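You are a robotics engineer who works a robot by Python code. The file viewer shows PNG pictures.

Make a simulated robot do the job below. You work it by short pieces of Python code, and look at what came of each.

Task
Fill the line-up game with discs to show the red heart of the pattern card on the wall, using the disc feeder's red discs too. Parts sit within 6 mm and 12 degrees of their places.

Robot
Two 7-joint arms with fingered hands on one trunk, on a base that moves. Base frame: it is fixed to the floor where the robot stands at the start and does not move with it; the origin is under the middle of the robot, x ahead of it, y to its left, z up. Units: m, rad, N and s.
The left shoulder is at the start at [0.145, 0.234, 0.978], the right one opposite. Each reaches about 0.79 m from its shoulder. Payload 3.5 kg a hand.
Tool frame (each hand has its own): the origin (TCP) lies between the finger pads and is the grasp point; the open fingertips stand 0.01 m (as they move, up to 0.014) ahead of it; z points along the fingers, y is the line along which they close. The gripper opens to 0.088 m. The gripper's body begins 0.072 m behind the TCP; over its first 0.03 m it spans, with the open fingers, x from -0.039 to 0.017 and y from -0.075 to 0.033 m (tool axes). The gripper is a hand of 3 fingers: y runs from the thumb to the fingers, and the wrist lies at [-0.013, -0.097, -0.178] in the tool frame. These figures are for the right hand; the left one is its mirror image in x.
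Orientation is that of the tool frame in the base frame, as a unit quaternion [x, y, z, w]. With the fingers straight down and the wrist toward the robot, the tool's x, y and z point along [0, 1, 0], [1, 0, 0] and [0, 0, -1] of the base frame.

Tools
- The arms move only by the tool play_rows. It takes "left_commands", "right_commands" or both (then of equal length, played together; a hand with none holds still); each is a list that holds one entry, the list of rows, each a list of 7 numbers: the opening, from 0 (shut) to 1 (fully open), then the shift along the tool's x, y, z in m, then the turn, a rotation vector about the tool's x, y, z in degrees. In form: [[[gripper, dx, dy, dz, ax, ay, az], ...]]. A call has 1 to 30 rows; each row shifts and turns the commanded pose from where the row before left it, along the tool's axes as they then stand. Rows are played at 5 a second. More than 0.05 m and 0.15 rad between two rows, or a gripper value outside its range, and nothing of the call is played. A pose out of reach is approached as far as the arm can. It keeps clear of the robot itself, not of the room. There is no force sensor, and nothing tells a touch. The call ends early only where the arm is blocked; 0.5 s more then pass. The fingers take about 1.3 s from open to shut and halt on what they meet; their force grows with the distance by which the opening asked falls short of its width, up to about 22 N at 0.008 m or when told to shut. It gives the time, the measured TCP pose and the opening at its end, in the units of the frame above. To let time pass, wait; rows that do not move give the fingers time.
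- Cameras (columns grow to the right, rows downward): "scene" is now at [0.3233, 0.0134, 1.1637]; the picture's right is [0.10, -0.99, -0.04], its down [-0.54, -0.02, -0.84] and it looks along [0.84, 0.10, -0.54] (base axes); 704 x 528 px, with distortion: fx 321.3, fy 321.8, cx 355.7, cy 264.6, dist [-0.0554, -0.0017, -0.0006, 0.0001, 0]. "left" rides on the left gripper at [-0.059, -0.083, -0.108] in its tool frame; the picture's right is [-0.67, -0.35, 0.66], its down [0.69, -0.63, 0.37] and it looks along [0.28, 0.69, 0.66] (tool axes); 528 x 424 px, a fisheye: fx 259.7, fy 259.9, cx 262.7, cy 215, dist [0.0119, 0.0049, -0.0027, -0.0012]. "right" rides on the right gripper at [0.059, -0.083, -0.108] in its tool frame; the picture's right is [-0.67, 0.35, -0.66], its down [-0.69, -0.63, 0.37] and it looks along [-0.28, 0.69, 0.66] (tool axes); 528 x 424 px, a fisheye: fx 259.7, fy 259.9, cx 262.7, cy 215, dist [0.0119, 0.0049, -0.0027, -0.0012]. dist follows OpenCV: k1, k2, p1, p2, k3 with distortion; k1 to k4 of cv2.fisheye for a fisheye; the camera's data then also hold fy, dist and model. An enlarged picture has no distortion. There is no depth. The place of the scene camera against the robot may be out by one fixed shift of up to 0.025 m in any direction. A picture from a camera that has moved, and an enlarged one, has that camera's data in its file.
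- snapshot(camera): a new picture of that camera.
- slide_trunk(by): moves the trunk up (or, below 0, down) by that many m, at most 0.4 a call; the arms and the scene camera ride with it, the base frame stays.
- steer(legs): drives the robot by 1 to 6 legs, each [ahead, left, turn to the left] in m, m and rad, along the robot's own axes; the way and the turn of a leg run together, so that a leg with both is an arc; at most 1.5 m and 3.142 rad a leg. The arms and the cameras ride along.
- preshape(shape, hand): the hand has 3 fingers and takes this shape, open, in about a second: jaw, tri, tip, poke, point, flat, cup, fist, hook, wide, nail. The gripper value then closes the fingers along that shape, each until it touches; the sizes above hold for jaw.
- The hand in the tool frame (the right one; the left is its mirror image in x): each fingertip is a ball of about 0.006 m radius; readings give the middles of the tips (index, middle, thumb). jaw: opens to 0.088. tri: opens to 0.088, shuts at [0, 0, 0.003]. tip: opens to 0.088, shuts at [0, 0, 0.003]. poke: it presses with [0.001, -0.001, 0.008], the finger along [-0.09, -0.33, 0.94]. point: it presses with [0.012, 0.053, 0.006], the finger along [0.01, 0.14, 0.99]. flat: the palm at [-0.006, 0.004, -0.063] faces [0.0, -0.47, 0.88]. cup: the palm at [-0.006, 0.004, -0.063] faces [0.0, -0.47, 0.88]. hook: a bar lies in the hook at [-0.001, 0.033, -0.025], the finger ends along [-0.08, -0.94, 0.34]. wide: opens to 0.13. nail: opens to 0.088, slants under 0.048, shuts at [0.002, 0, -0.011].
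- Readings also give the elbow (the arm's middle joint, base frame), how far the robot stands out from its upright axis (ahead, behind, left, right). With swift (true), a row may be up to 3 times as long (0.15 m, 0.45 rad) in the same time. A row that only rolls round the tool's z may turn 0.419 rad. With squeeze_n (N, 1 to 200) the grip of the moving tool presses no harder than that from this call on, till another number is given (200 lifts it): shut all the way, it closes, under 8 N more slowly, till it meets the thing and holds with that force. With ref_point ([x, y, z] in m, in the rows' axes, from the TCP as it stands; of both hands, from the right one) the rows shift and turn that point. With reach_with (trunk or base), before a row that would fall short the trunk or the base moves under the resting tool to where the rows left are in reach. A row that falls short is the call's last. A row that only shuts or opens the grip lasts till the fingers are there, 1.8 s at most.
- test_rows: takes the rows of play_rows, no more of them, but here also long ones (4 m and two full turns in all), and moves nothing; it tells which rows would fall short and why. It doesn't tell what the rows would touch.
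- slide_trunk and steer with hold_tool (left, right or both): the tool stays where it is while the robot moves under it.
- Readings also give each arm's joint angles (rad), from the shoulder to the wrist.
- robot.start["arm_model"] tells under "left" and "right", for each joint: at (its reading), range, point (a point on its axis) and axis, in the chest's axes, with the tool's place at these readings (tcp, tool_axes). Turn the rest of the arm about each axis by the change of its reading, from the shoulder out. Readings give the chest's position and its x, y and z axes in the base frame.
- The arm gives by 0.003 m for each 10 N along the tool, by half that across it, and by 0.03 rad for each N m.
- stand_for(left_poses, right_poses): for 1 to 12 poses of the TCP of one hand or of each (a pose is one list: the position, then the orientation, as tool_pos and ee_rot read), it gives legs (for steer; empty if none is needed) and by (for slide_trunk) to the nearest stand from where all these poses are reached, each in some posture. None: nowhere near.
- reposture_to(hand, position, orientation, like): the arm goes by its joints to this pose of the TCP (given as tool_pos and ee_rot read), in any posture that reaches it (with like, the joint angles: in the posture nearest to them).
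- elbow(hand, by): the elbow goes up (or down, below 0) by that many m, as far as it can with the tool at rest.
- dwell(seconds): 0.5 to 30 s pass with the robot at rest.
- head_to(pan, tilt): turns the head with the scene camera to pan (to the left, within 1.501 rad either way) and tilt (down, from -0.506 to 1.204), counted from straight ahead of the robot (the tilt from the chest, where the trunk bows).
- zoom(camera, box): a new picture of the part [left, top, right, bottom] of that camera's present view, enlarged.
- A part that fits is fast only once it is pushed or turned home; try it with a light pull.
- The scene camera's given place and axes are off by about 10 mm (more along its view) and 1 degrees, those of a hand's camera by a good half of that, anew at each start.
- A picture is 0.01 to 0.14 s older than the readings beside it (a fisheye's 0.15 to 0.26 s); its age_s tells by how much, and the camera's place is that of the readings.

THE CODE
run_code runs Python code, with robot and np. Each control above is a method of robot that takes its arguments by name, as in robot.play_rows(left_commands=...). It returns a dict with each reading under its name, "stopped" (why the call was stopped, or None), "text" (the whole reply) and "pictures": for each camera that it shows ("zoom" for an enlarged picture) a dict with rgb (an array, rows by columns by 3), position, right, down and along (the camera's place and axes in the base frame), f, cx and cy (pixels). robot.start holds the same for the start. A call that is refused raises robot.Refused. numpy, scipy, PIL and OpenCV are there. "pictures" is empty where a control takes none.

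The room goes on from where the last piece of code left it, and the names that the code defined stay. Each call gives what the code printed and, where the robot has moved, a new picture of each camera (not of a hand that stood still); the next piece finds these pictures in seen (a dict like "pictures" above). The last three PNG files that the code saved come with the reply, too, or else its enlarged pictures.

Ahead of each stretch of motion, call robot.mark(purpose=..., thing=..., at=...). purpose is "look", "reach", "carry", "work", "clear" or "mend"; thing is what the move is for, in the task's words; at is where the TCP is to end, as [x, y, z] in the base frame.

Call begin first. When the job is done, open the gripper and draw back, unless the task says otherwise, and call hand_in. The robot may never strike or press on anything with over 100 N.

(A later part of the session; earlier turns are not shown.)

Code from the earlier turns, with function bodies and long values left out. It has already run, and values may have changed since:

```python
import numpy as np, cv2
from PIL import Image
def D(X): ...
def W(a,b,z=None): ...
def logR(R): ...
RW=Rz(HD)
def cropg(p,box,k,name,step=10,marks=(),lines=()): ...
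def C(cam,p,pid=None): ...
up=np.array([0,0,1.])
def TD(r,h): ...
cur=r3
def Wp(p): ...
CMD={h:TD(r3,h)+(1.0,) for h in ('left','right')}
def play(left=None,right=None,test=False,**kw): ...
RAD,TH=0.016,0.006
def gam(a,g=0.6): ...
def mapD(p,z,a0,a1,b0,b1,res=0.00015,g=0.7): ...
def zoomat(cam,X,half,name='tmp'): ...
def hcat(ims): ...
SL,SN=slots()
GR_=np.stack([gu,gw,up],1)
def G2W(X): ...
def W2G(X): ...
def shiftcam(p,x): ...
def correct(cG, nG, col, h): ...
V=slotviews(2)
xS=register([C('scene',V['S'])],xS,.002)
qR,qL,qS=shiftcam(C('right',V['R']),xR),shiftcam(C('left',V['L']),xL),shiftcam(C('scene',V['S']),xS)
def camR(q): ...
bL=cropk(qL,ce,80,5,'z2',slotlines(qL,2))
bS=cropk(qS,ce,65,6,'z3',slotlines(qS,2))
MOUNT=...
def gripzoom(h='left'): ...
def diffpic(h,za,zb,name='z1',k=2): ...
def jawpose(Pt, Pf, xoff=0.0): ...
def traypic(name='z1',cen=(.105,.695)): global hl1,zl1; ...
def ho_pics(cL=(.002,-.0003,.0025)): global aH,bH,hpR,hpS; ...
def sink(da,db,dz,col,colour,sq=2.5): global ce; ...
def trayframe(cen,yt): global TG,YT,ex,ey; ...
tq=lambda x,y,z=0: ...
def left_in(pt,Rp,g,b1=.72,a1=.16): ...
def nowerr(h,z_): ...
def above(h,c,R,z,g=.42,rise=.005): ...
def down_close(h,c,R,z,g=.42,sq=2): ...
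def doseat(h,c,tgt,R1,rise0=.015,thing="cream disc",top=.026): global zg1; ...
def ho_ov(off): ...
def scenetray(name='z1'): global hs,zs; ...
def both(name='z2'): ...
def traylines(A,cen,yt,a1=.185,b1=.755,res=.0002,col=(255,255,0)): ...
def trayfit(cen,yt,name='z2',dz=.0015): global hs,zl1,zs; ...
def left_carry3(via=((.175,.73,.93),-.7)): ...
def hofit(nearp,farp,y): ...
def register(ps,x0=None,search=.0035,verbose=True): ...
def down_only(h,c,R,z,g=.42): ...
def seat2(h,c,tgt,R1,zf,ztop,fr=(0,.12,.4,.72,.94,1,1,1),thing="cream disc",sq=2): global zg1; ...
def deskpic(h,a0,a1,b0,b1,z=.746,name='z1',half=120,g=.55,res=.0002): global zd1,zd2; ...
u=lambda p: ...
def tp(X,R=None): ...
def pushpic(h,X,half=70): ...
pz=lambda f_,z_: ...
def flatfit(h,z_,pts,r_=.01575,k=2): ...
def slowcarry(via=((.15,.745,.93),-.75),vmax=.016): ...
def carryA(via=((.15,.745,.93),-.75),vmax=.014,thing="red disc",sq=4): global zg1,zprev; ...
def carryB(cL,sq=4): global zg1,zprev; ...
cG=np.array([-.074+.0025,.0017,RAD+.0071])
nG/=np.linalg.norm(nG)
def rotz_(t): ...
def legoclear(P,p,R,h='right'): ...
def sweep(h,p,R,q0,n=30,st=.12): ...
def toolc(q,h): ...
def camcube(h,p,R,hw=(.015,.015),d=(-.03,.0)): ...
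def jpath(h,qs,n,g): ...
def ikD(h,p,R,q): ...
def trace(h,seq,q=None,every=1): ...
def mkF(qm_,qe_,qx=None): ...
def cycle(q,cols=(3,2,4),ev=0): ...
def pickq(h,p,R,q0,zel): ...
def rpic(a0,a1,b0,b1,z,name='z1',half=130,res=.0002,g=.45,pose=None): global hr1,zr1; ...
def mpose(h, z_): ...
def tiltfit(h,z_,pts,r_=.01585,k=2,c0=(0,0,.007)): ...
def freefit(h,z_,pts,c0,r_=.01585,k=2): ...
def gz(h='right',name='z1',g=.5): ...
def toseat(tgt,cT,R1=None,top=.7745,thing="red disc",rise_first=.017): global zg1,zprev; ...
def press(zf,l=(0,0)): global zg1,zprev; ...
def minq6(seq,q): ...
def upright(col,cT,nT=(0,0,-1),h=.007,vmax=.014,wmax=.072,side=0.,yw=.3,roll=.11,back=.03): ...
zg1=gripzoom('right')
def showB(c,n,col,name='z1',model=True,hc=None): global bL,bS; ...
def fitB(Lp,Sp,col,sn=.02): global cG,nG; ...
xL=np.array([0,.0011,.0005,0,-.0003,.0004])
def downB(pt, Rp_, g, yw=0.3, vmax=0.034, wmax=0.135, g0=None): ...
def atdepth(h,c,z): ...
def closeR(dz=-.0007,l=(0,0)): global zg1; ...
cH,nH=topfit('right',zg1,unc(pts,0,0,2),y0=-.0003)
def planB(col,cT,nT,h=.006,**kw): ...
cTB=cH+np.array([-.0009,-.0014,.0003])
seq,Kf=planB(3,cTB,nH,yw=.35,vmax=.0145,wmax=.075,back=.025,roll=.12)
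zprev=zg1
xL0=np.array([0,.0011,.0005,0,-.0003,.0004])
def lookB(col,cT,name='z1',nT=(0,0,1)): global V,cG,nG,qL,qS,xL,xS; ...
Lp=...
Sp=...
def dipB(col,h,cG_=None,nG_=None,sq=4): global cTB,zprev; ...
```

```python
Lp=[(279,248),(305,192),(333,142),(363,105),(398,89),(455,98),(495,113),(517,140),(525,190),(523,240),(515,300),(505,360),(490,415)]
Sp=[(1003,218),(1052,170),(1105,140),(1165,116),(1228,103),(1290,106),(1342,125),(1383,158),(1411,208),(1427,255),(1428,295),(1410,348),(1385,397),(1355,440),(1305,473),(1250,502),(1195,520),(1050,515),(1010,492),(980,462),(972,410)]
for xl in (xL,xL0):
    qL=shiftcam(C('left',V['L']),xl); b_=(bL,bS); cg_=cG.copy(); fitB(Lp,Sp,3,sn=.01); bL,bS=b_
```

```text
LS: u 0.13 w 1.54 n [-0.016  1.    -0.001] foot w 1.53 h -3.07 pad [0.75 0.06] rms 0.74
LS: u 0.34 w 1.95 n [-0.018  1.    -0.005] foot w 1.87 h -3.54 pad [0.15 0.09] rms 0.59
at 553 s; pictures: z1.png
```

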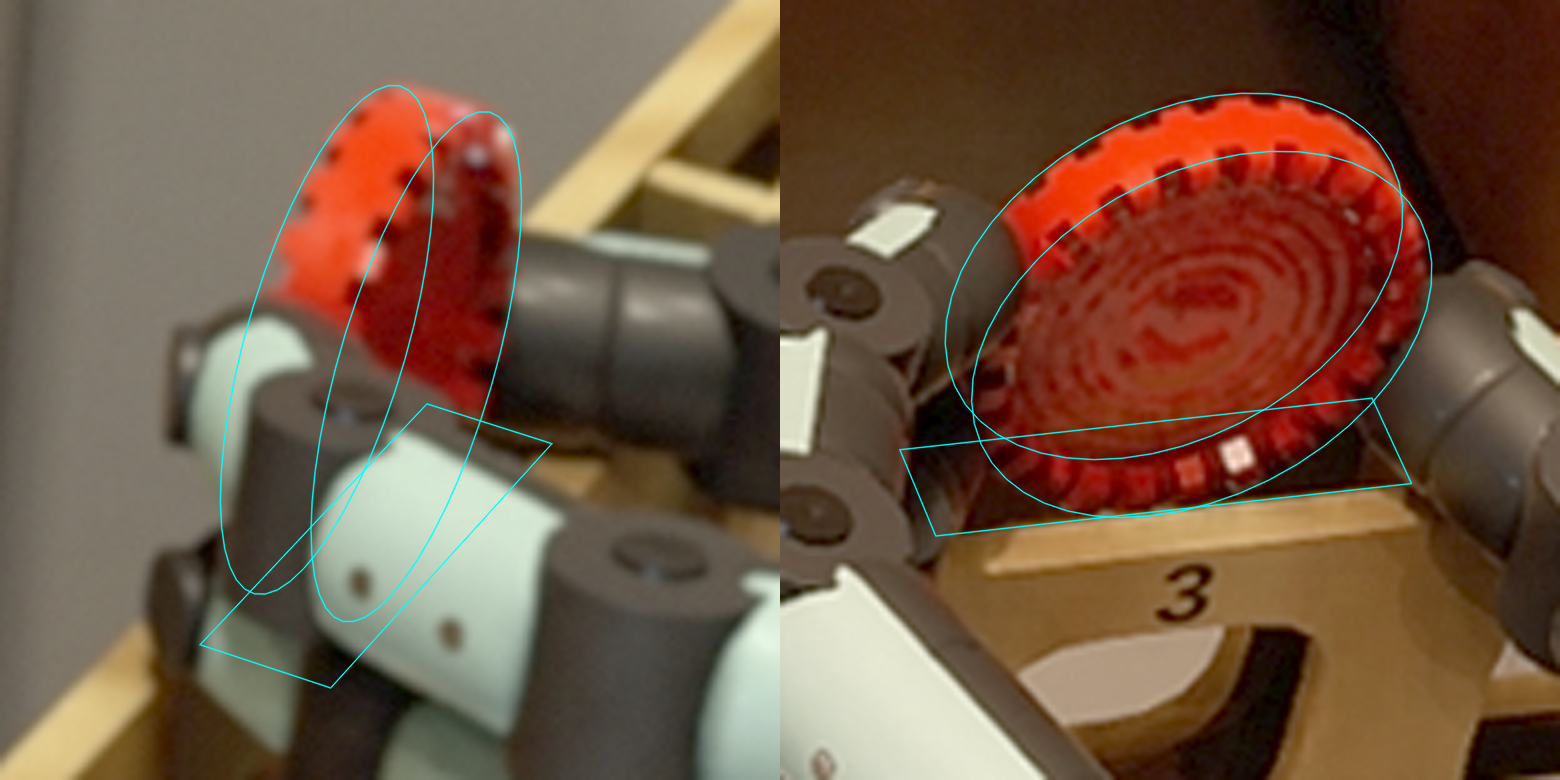

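```python
p,R,_=CMD['right']; l=np.array([-.0009,0,-.0004]); zprev=V['R']
play(right=[(p+l,R,0)],squeeze_n=4)
lookB(3,cTB,nT=-nH); diffpic('right',zprev,V['R'],'z2',k=1)
```

```text
right t=553.9 [0.3881 0.1779 0.9315] err [ 0.1 -0.5  0.3] open 0.0239 tips [0.0051, 0.0181, 0.0026] [0.0002, -0.021, 0.0035] q [ 0.42  0.57 -0.29  1.37 -0.91  0.55 -0.19]
by pose: u 0.26 w -0.35 h -3.38 [-0.009  1.     0.005] xL [-3.3 -0.5  3.1 -0.1 -2.8 -0.7] xS [ 0.4  1.1 -1.5 -0.   1.2 -0.5]
at 554 s; pictures: scene, z1.png, z2.png
```

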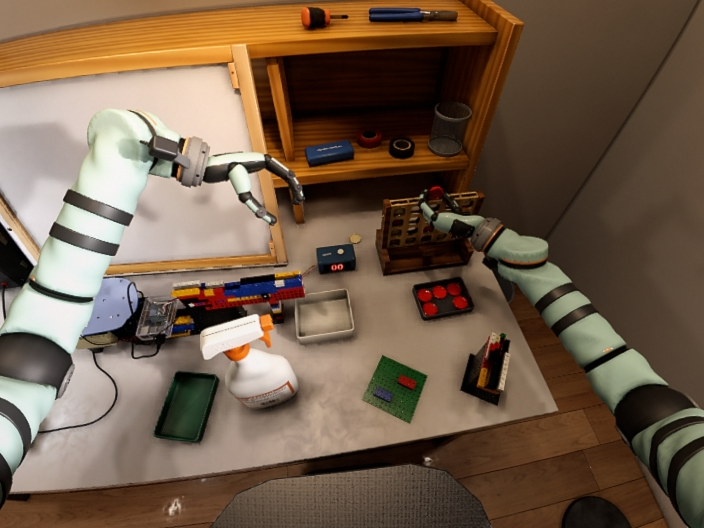

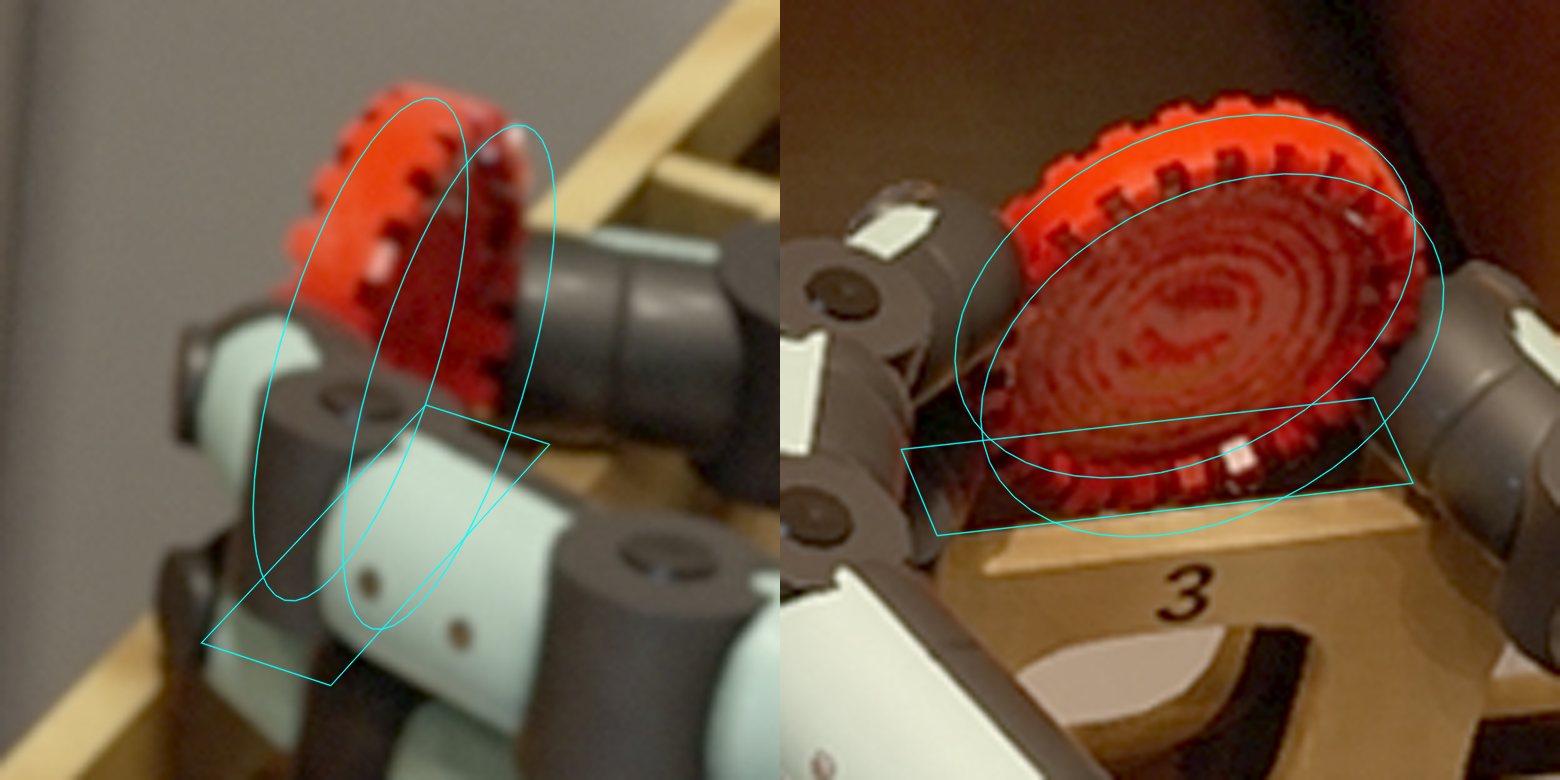

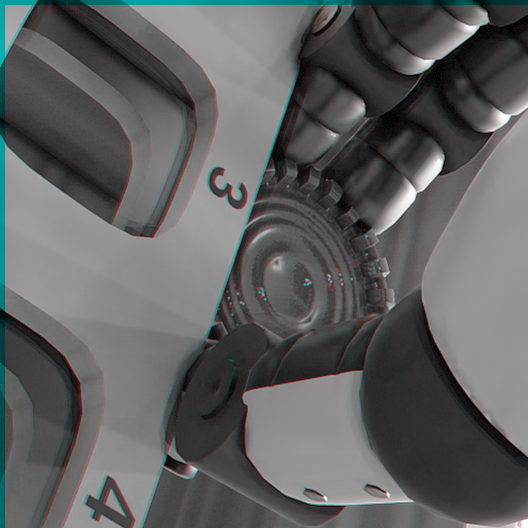

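```python
def letgo(col,thing="red disc"):
    p,R,_=CMD['right']; robot.mark(purpose="clear", thing=thing+" in column %d"%col, at=Wp(p+np.array([-.03,0,.005])))
    play(right=[(p,R,.46),(p+np.array([-.002,0,.0025]),R,.46)])
    z_=zoomat('scene',W(*SL[2])-[0,0,.03],50); sc=C('scene',zoomat('scene',W(.26,.16,.75),44))
    Image.fromarray(gam(z_['rgb'],.6)).save('z1.png'); Image.fromarray(hcat([mapD(sc,z,.20,.32,.09,.24,res=.0002,g=.45) for z in (.7495,.7595)])).save('z2.png')
letgo(3)
```

```text
right t=555.5 [0.3857 0.1773 0.9332] err [-0.3 -1.  -0.5] open 0.0427 tips [0.0047, 0.0261, 0.0031] [0.0004, -0.0283, 0.0018] q [ 0.41  0.58 -0.29  1.39 -0.91  0.53 -0.18]
at 557 s; pictures: scene, right, z1.png, z2.png
```

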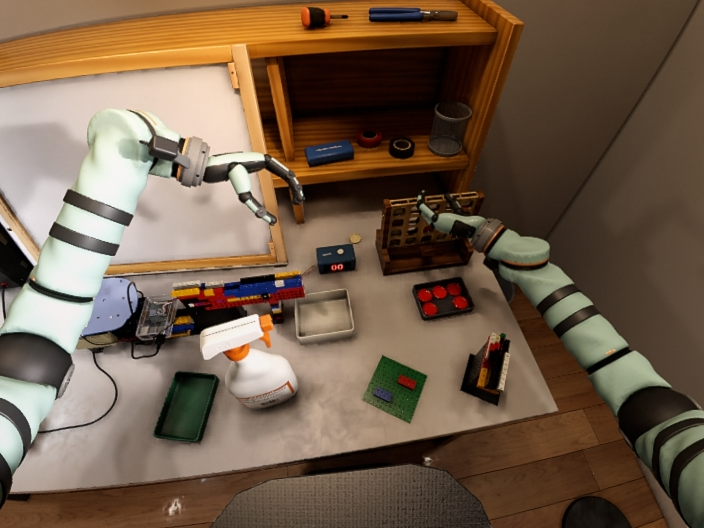

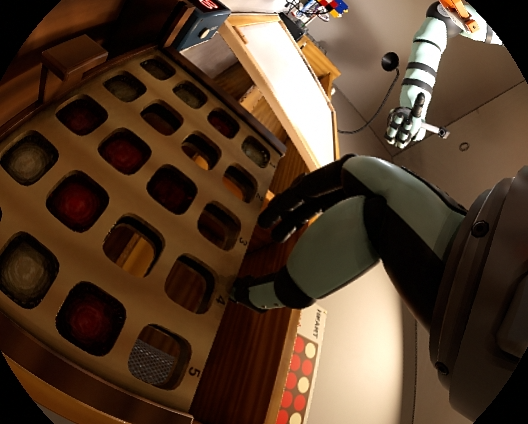

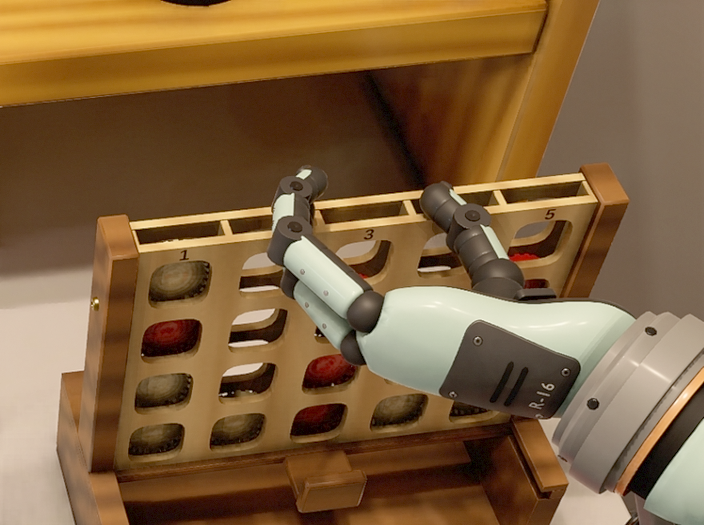

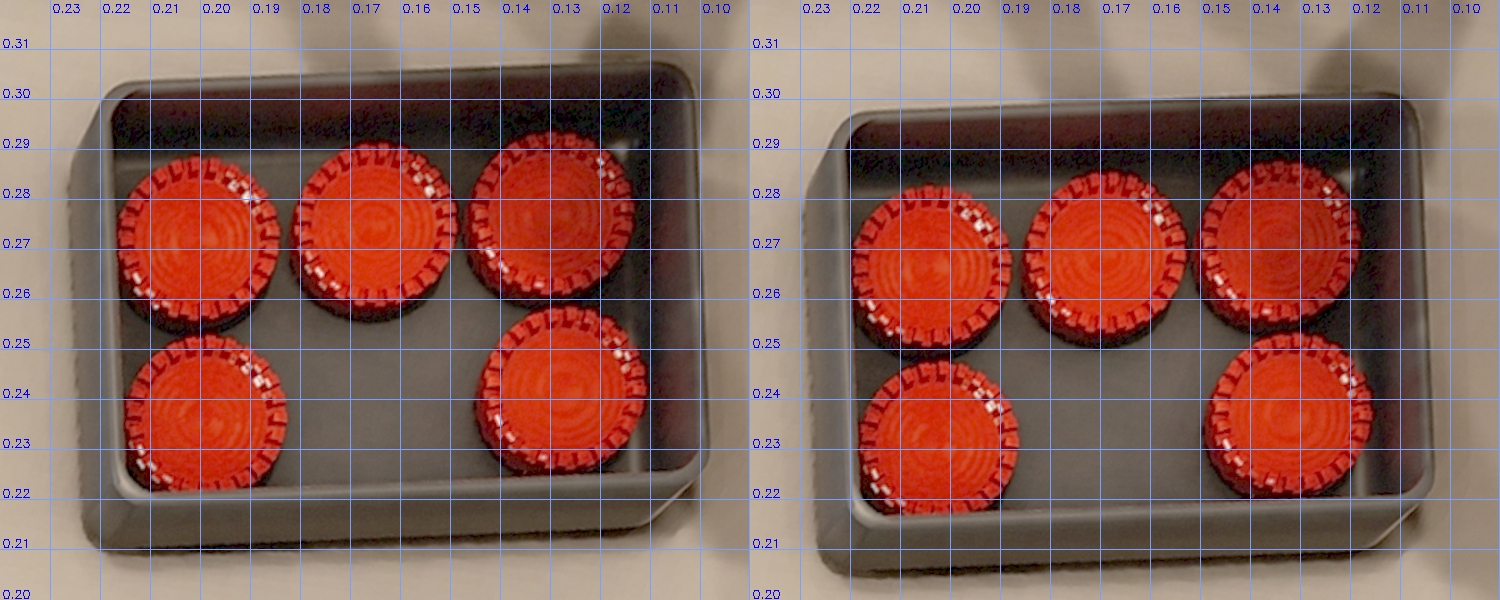

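```python
eb_=np.array([-.045,.999,0]); ea_=np.array([.999,.045,0])
def bpose(wall,d,c0,who,zD,zB,s0,s=0.,dz=0.,gap=None):
    gap=(.0115 if who=='fingers' else .011) if gap is None else gap
    B=np.array([wall[0],wall[1],zB+dz])+d*gap; Dk=np.array([c0[0],c0[1],zD+dz])+d*(s0+s)
    return jawpose(*((Dk,B) if who=='thumb' else (B,Dk)),-.002)
t6=np.array([.2415,.1270,0]); wall=t6-eb_*.0224
ph,Rh,gh=bpose(wall,eb_,t6,'fingers',.7530,.7557,.0048,dz=.012); print(ph,gh,np.round(Rh[:,2],2))
robot.mark(purpose="reach", thing="red disc in the black tray", at=Wp(ph-up*.012))
seq=downB(ph,Rh,gh,.3); seq[0]=(seq[0][0],seq[0][1],.46); play(right=seq,squeeze_n=20)
rpic(.205,.295,.085,.185,.7495,half=90,res=.00013)
```

```text
[0.2396 0.1244 0.7693] 0.03598477111942951 [ 0.01 -0.17 -0.99]
min q6 0.38 right 16 rows lego 0.047 margin 0.86 dq 0.18 err 0.0001 [ 1.08  0.99 -1.51  1.23 -1.3   1.02  1.33] elbow [ 0.03 -0.01  1.12]
right t=560.7 [0.2375 0.1237 0.7696] err [-2.1 -0.7  0.3] open 0.0034 tips [0.0051, 0.008, 0.0039] [-0.0008, -0.009, 0.0018] q [ 1.05  1.   -1.47  1.25 -1.35  1.04  1.34]
pose err [-1.5 -1.6  0.5]
at 561 s; pictures: scene, right, z1.png
```

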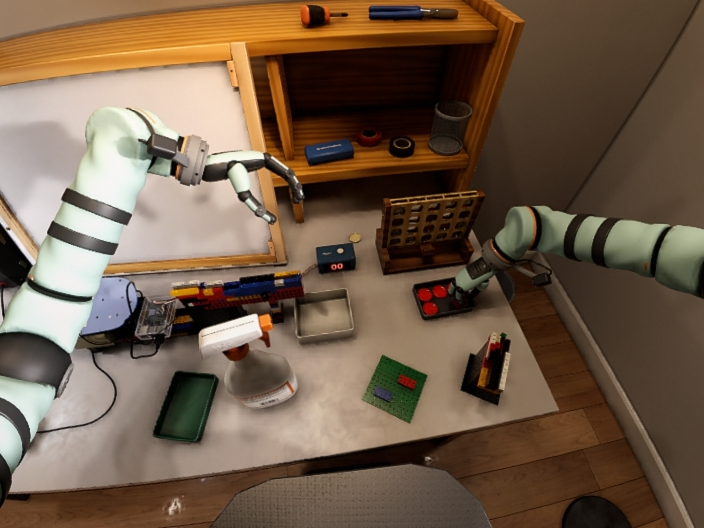

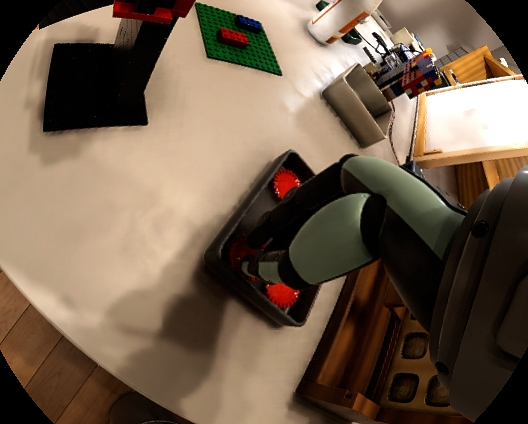

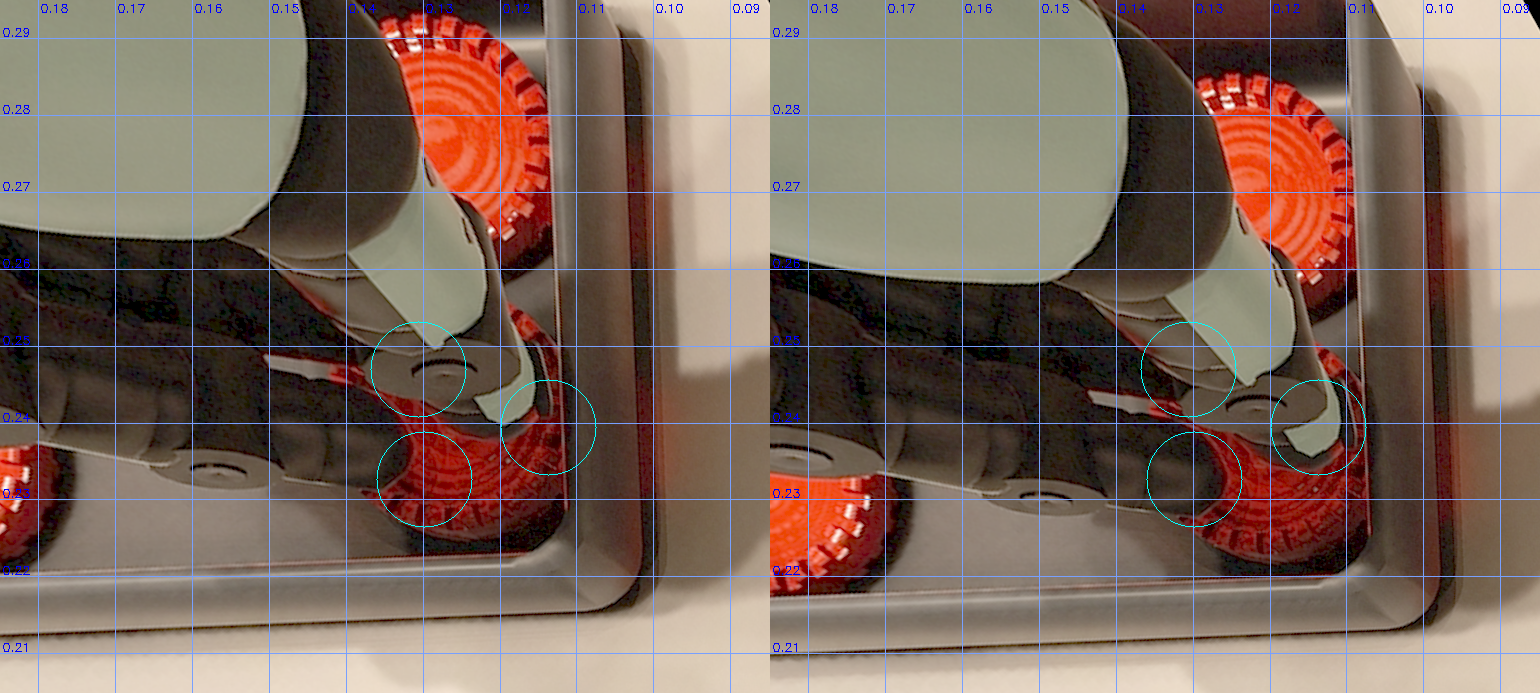

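```python
import inspect, linecache
ks=sorted([k for k in linecache.cache if k.startswith('code')],key=lambda k:int(''.join(ch for ch in k if ch.isdigit()) or 0))
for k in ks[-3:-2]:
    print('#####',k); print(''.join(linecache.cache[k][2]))
rpic(.205,.295,.085,.185,.7495,half=90,res=.00013)
z_=robot.snapshot(camera='right')['pictures']['right']; Image.fromarray(gam(z_['rgb'],.6)).resize((1056,848)).save('z2.png')
sc=C('scene',zoomat('scene',W(.26,.16,.75),60)); Image.fromarray(hcat([mapD(sc,z,.20,.32,.08,.24,res=.0002,g=.45) for z in (.7495,.7595)])).save('z3.png')
```

```text
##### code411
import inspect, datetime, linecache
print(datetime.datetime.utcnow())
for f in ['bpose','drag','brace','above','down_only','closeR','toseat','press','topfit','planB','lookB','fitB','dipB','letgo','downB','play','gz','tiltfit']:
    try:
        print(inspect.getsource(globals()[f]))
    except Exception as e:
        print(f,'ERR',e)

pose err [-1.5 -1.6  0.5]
at 561 s; pictures: z1.png, z2.png, z3.png
```

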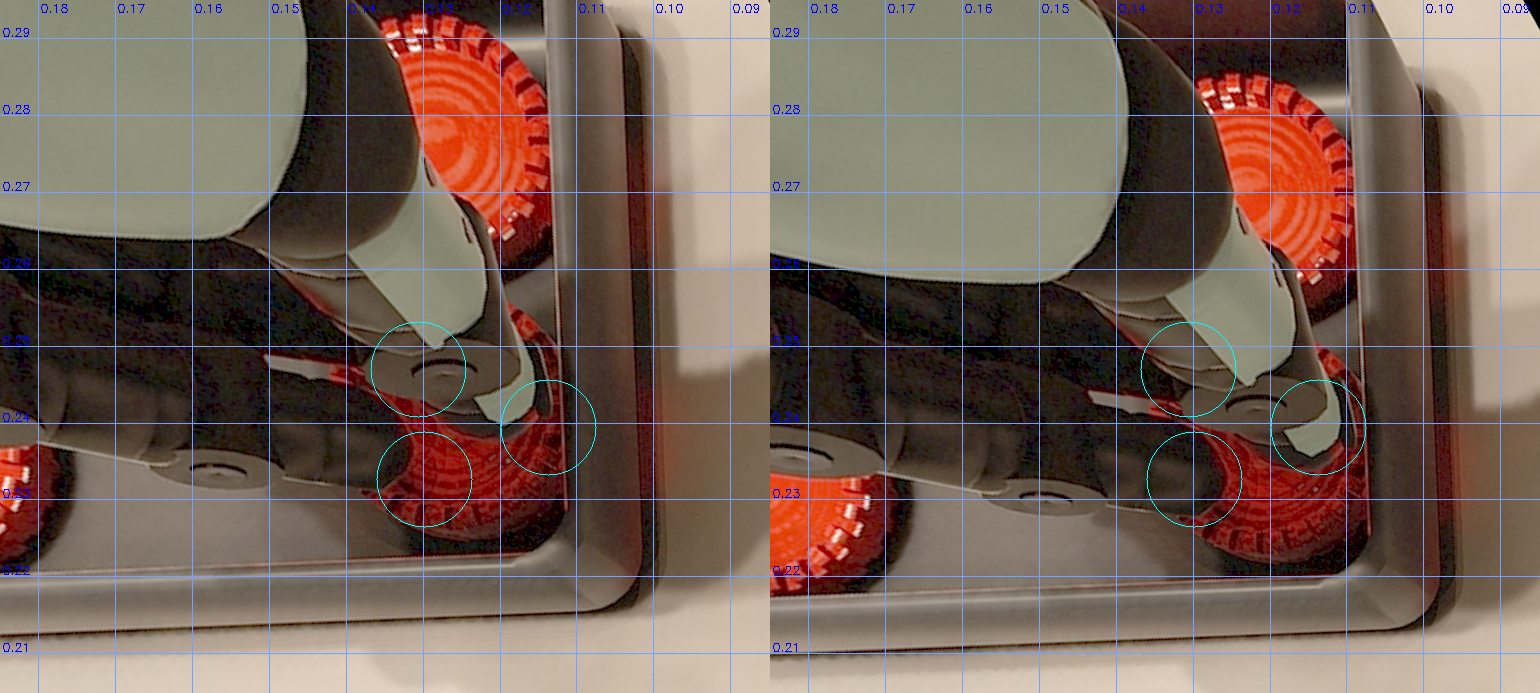

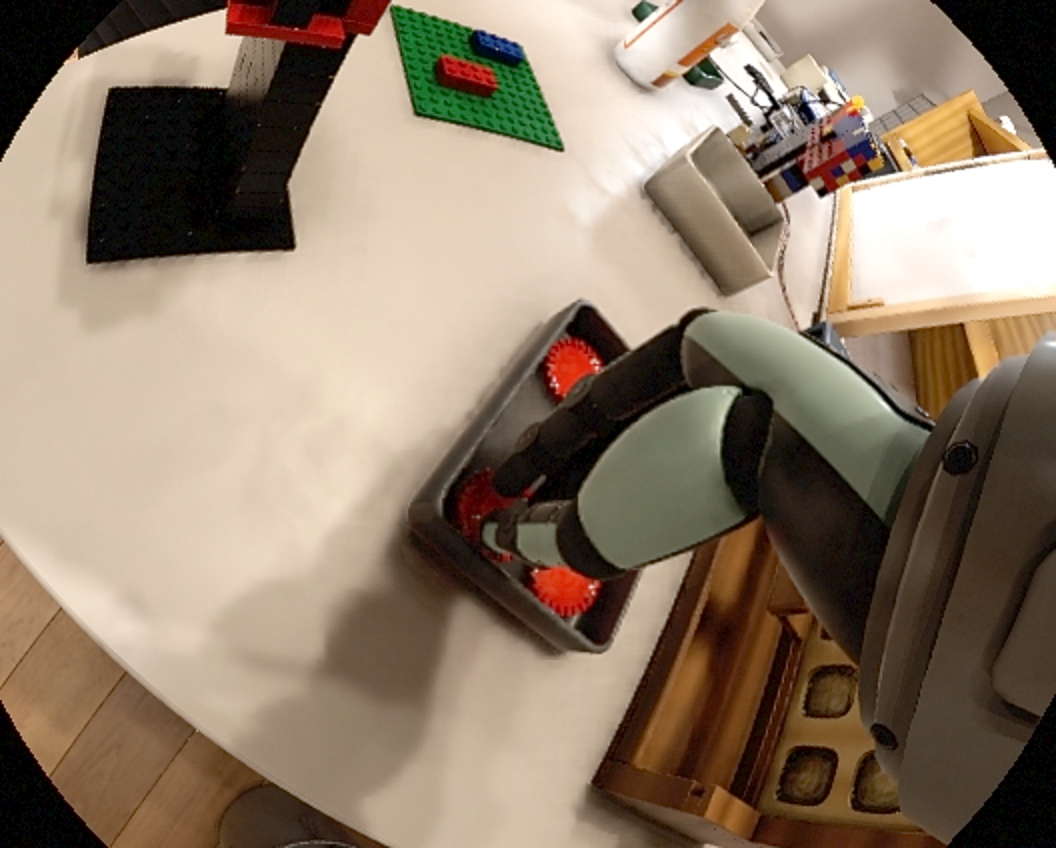

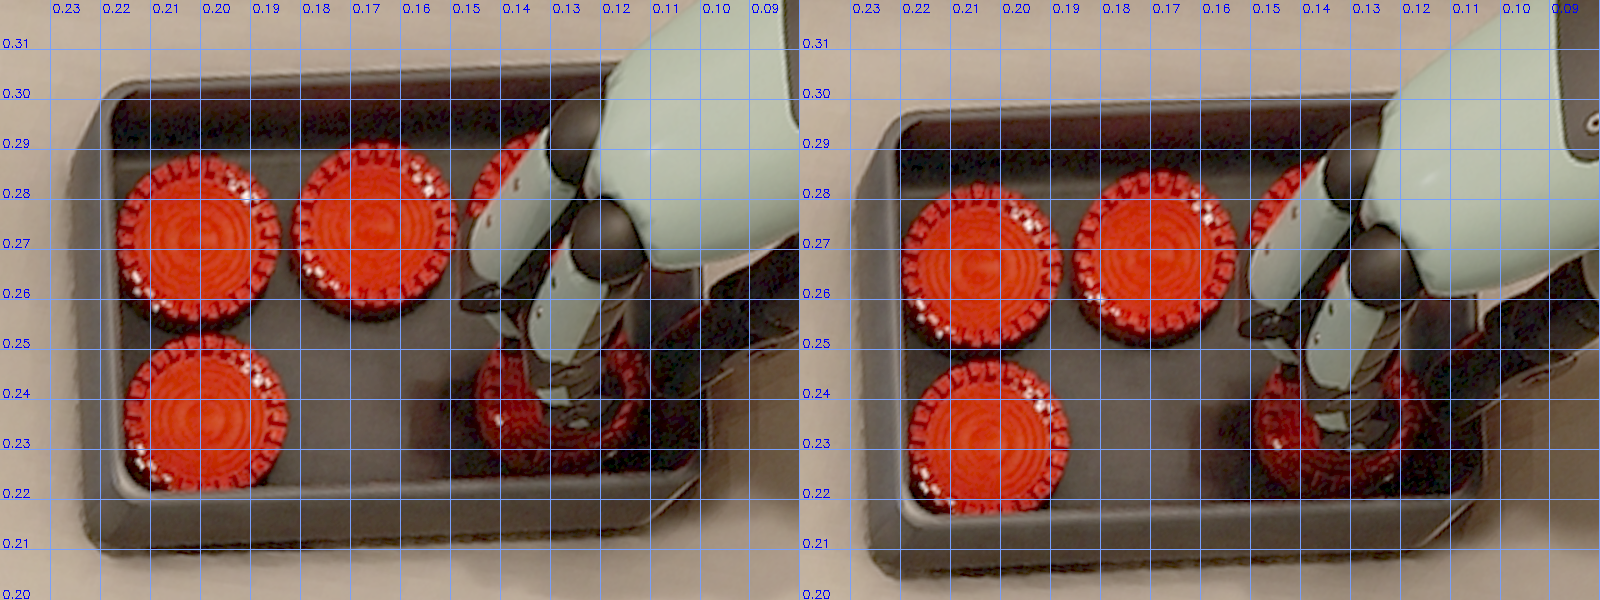

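```python
sh_=eb_*.0027+ea_*.0013
B6=lambda s=0.,dz=0.:bpose(wall+sh_,eb_,t6+sh_*np.array([1,.8,0]),'fingers',.7530,.7557,.0048,s=s,dz=dz)
robot.mark(purpose="work", thing="red disc, slid to where the fingers fit round it, the tray held by its wall", at=Wp(B6(.022)[0]))
g0=CMD['right'][2]
seq=[B6(dz=z) for z in (.009,.0045,.0012,0)]; seq=[(p,R,g0) for p,R,g in seq]
print([ (np.round(s_[0],4),round(s_[2],3)) for s_ in seq], B6()[2])
play(right=seq,squeeze_n=4)
rpic(.205,.295,.085,.185,.7495,half=90,res=.00013)
print(cur['right_fingertips'])
```

```text
[(array([0.2408, 0.1269, 0.7663]), 0.036), (array([0.2408, 0.1269, 0.7618]), 0.036), (array([0.2408, 0.1269, 0.7585]), 0.036), (array([0.2408, 0.1269, 0.7573]), 0.036)] 0.02975105709802925
right t=561.7 [0.2413 0.1266 0.7598] err [ 0.5 -0.3  2.5] open 0.0035 tips [0.0047, 0.0058, 0.0037] [-0.0008, -0.009, 0.0018] q [ 1.05  0.96 -1.47  1.2  -1.35  1.04  1.33]
pose err [1.3 0.5 2.1]
[[0.0047, 0.0058, 0.0037], [-0.0092, 0.0074, 0.0029], [-0.0008, -0.009, 0.0018]]
at 562 s; pictures: scene, right, z1.png
```

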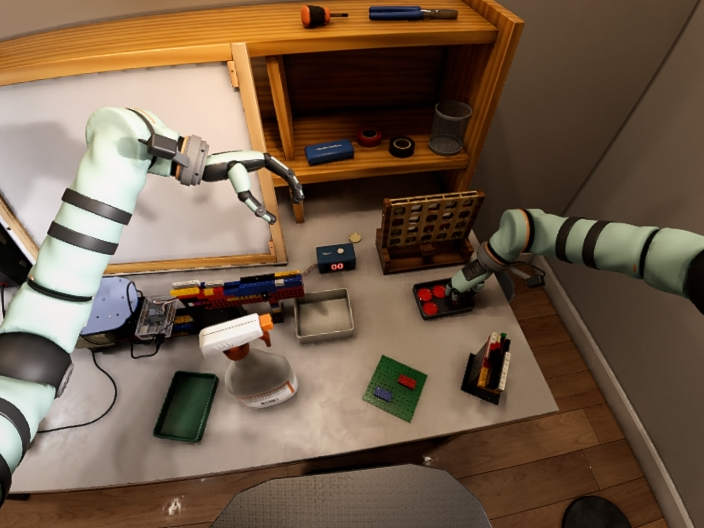

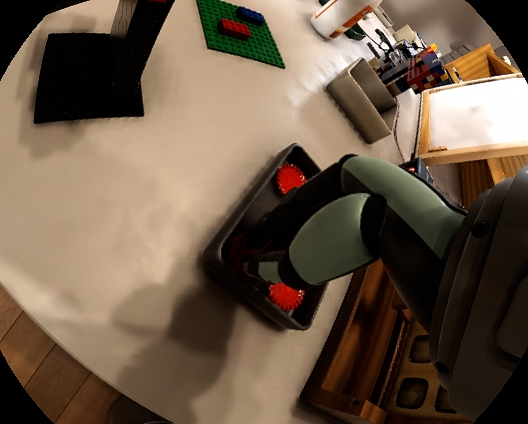

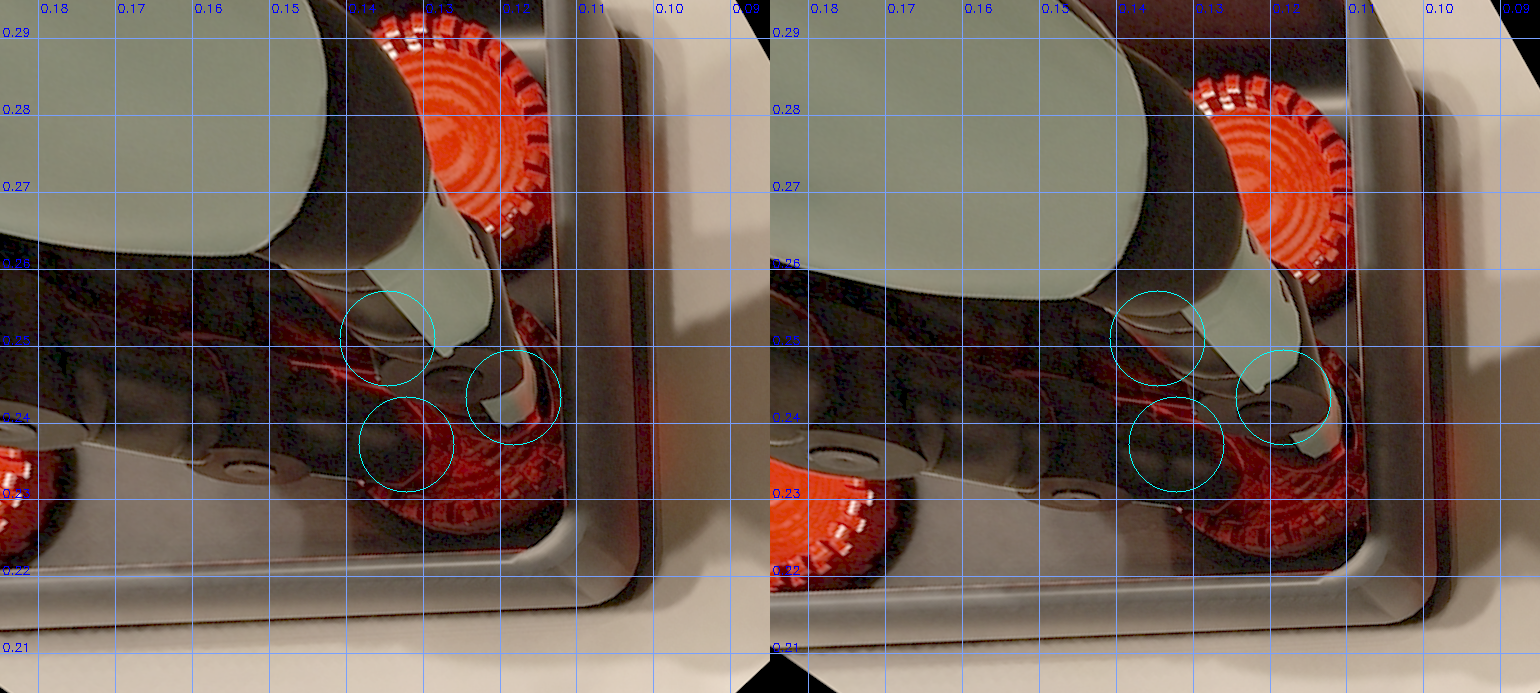

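```python
B6b=lambda s=0.,dz=0.:bpose(wall+sh_-eb_*.0012,eb_,t6+sh_*np.array([1,.8,0]),'fingers',.7532,.7557,.0048,s=s,dz=dz)
sq=[B6b(s) for s in (.0055,.011,.0165,.022)]
print([ (np.round(s_[0],4),round(s_[2],3)) for s_ in sq])
play(right=sq,squeeze_n=4)
rpic(.205,.295,.095,.195,.7495,half=90,res=.00013)
print(cur['right_fingertips'])
sc=C('scene',zoomat('scene',W(.26,.16,.75),60)); Image.fromarray(hcat([mapD(sc,z,.20,.32,.08,.24,res=.0002,g=.45) for z in (.7495,.7595)])).save('z3.png')
```

```text
[(array([0.2407, 0.1288, 0.7574]), 0.106), (array([0.2406, 0.1315, 0.7574]), 0.169), (array([0.2405, 0.1342, 0.7574]), 0.232), (array([0.2403, 0.1369, 0.7574]), 0.295)]
right t=563.0 [0.2401 0.1375 0.7616] err [-0.3  0.6  4.2] open 0.0314 tips [0.0044, 0.0272, 0.0041] [-0.0001, -0.0191, 0.0024] q [ 1.    0.95 -1.4   1.16 -1.26  1.08  1.2 ]
pose err [-0.2 -0.1  3.3]
[[0.0044, 0.0272, 0.0041], [-0.0096, 0.0257, 0.0024], [-0.0001, -0.0191, 0.0024]]
at 565 s; pictures: scene, right, z1.png, z3.png
```

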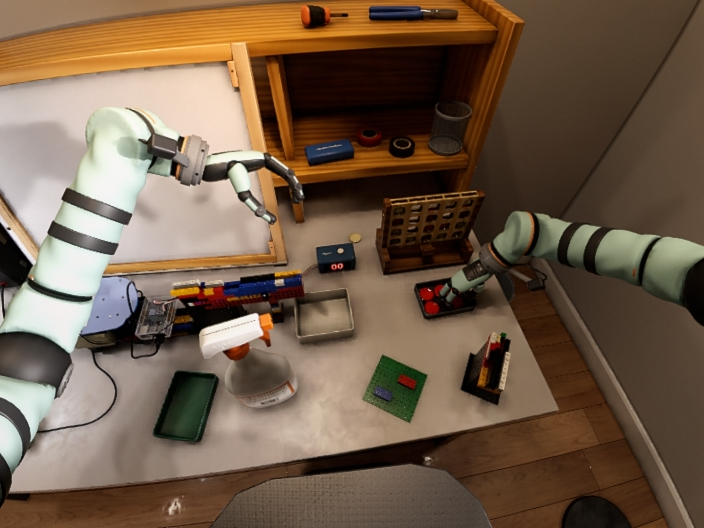

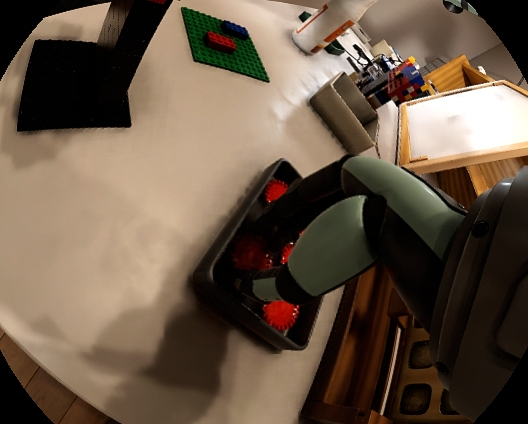

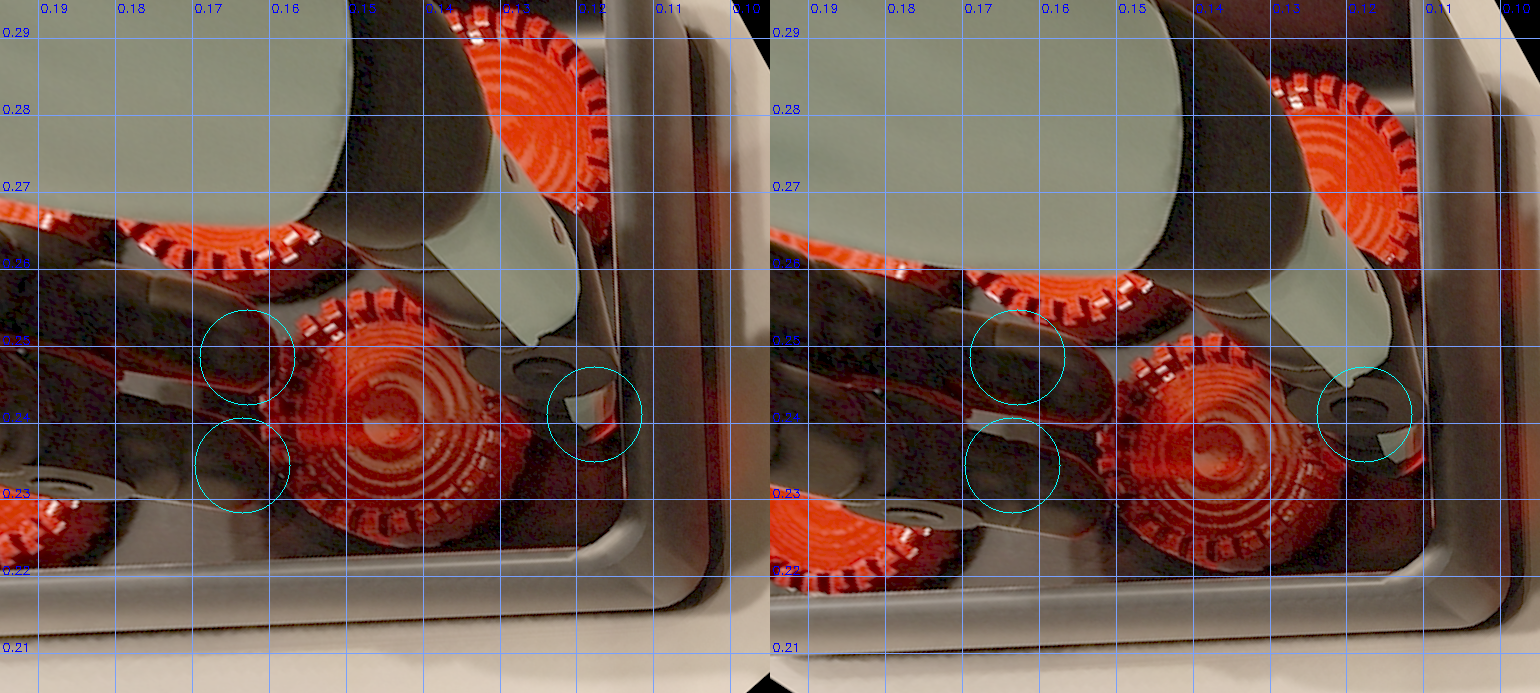

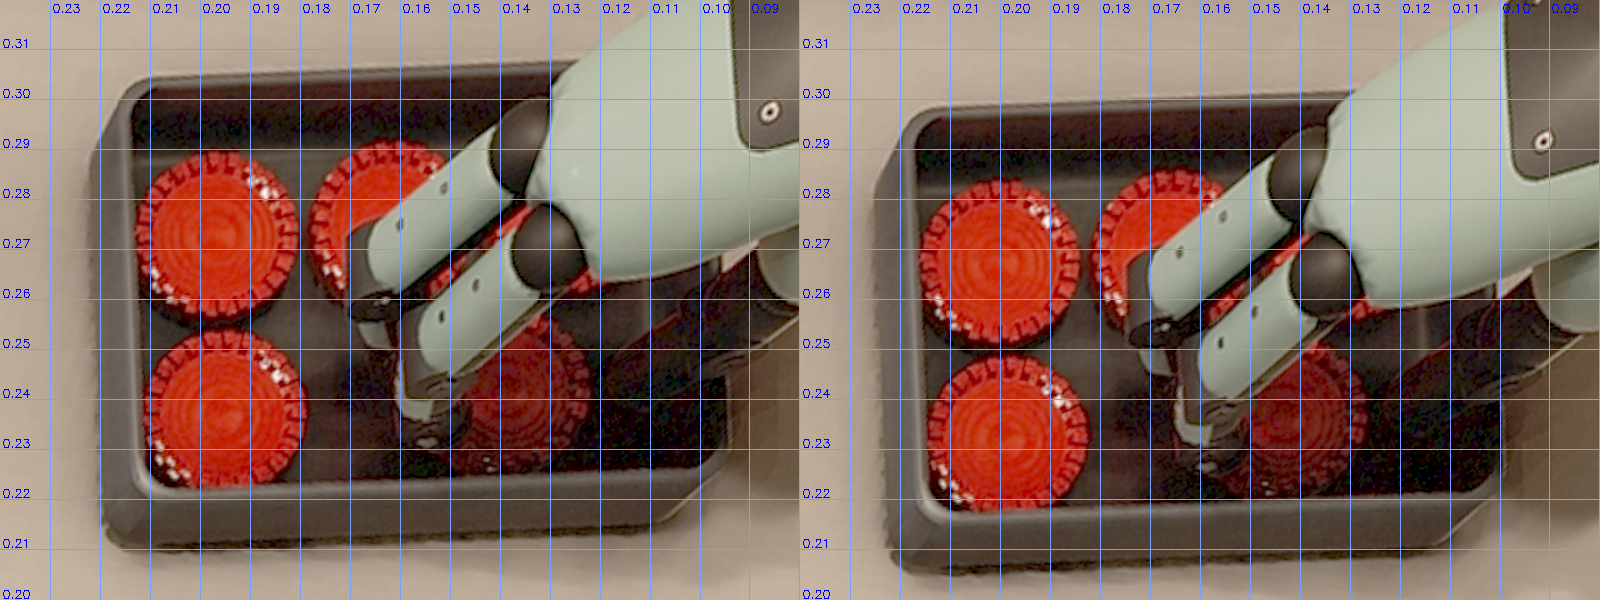

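```python
z_=gripzoom('right'); print(nowerr('right',z_))
t,M=MOUNT['right']; Rc=camR(z_)@M.T; P_=D(np.array(z_['position'])-Rc@t)
rpic(.205,.295,.095,.205,.7495,half=100,res=.00014,pose=(P_,RW.T@Rc))
print(P_, TD(cur,'right')[0], logR(TD(cur,'right')[1]@CMD['right'][1].T))
Image.fromarray(cropg(dict(rgb=gam(z_['rgb'],.45)),(0,0,528,528),2,None)).save('z2.png')
sc=C('scene',zoomat('scene',W(.26,.16,.75),60)); Image.fromarray(hcat([mapD(sc,z,.20,.32,.08,.24,res=.0002,g=.45) for z in (.7495,.7595)])).save('z3.png')
print([k for k in z_.keys()])
```

```text
(array([-0.3, -1.6,  1.2]), array([-0.0002, -0.0028, -0.0021]))
pose err [-0.3 -1.6  1.2]
[0.2401 0.1353 0.7587] [0.2401 0.1375 0.7616] [ 0.0012 -0.0008  0.0017]
['position', 'right', 'down', 'along', 'f', 'cx', 'cy', 'age_s', 'rgb']
at 565 s; pictures: z1.png, z2.png, z3.png
```

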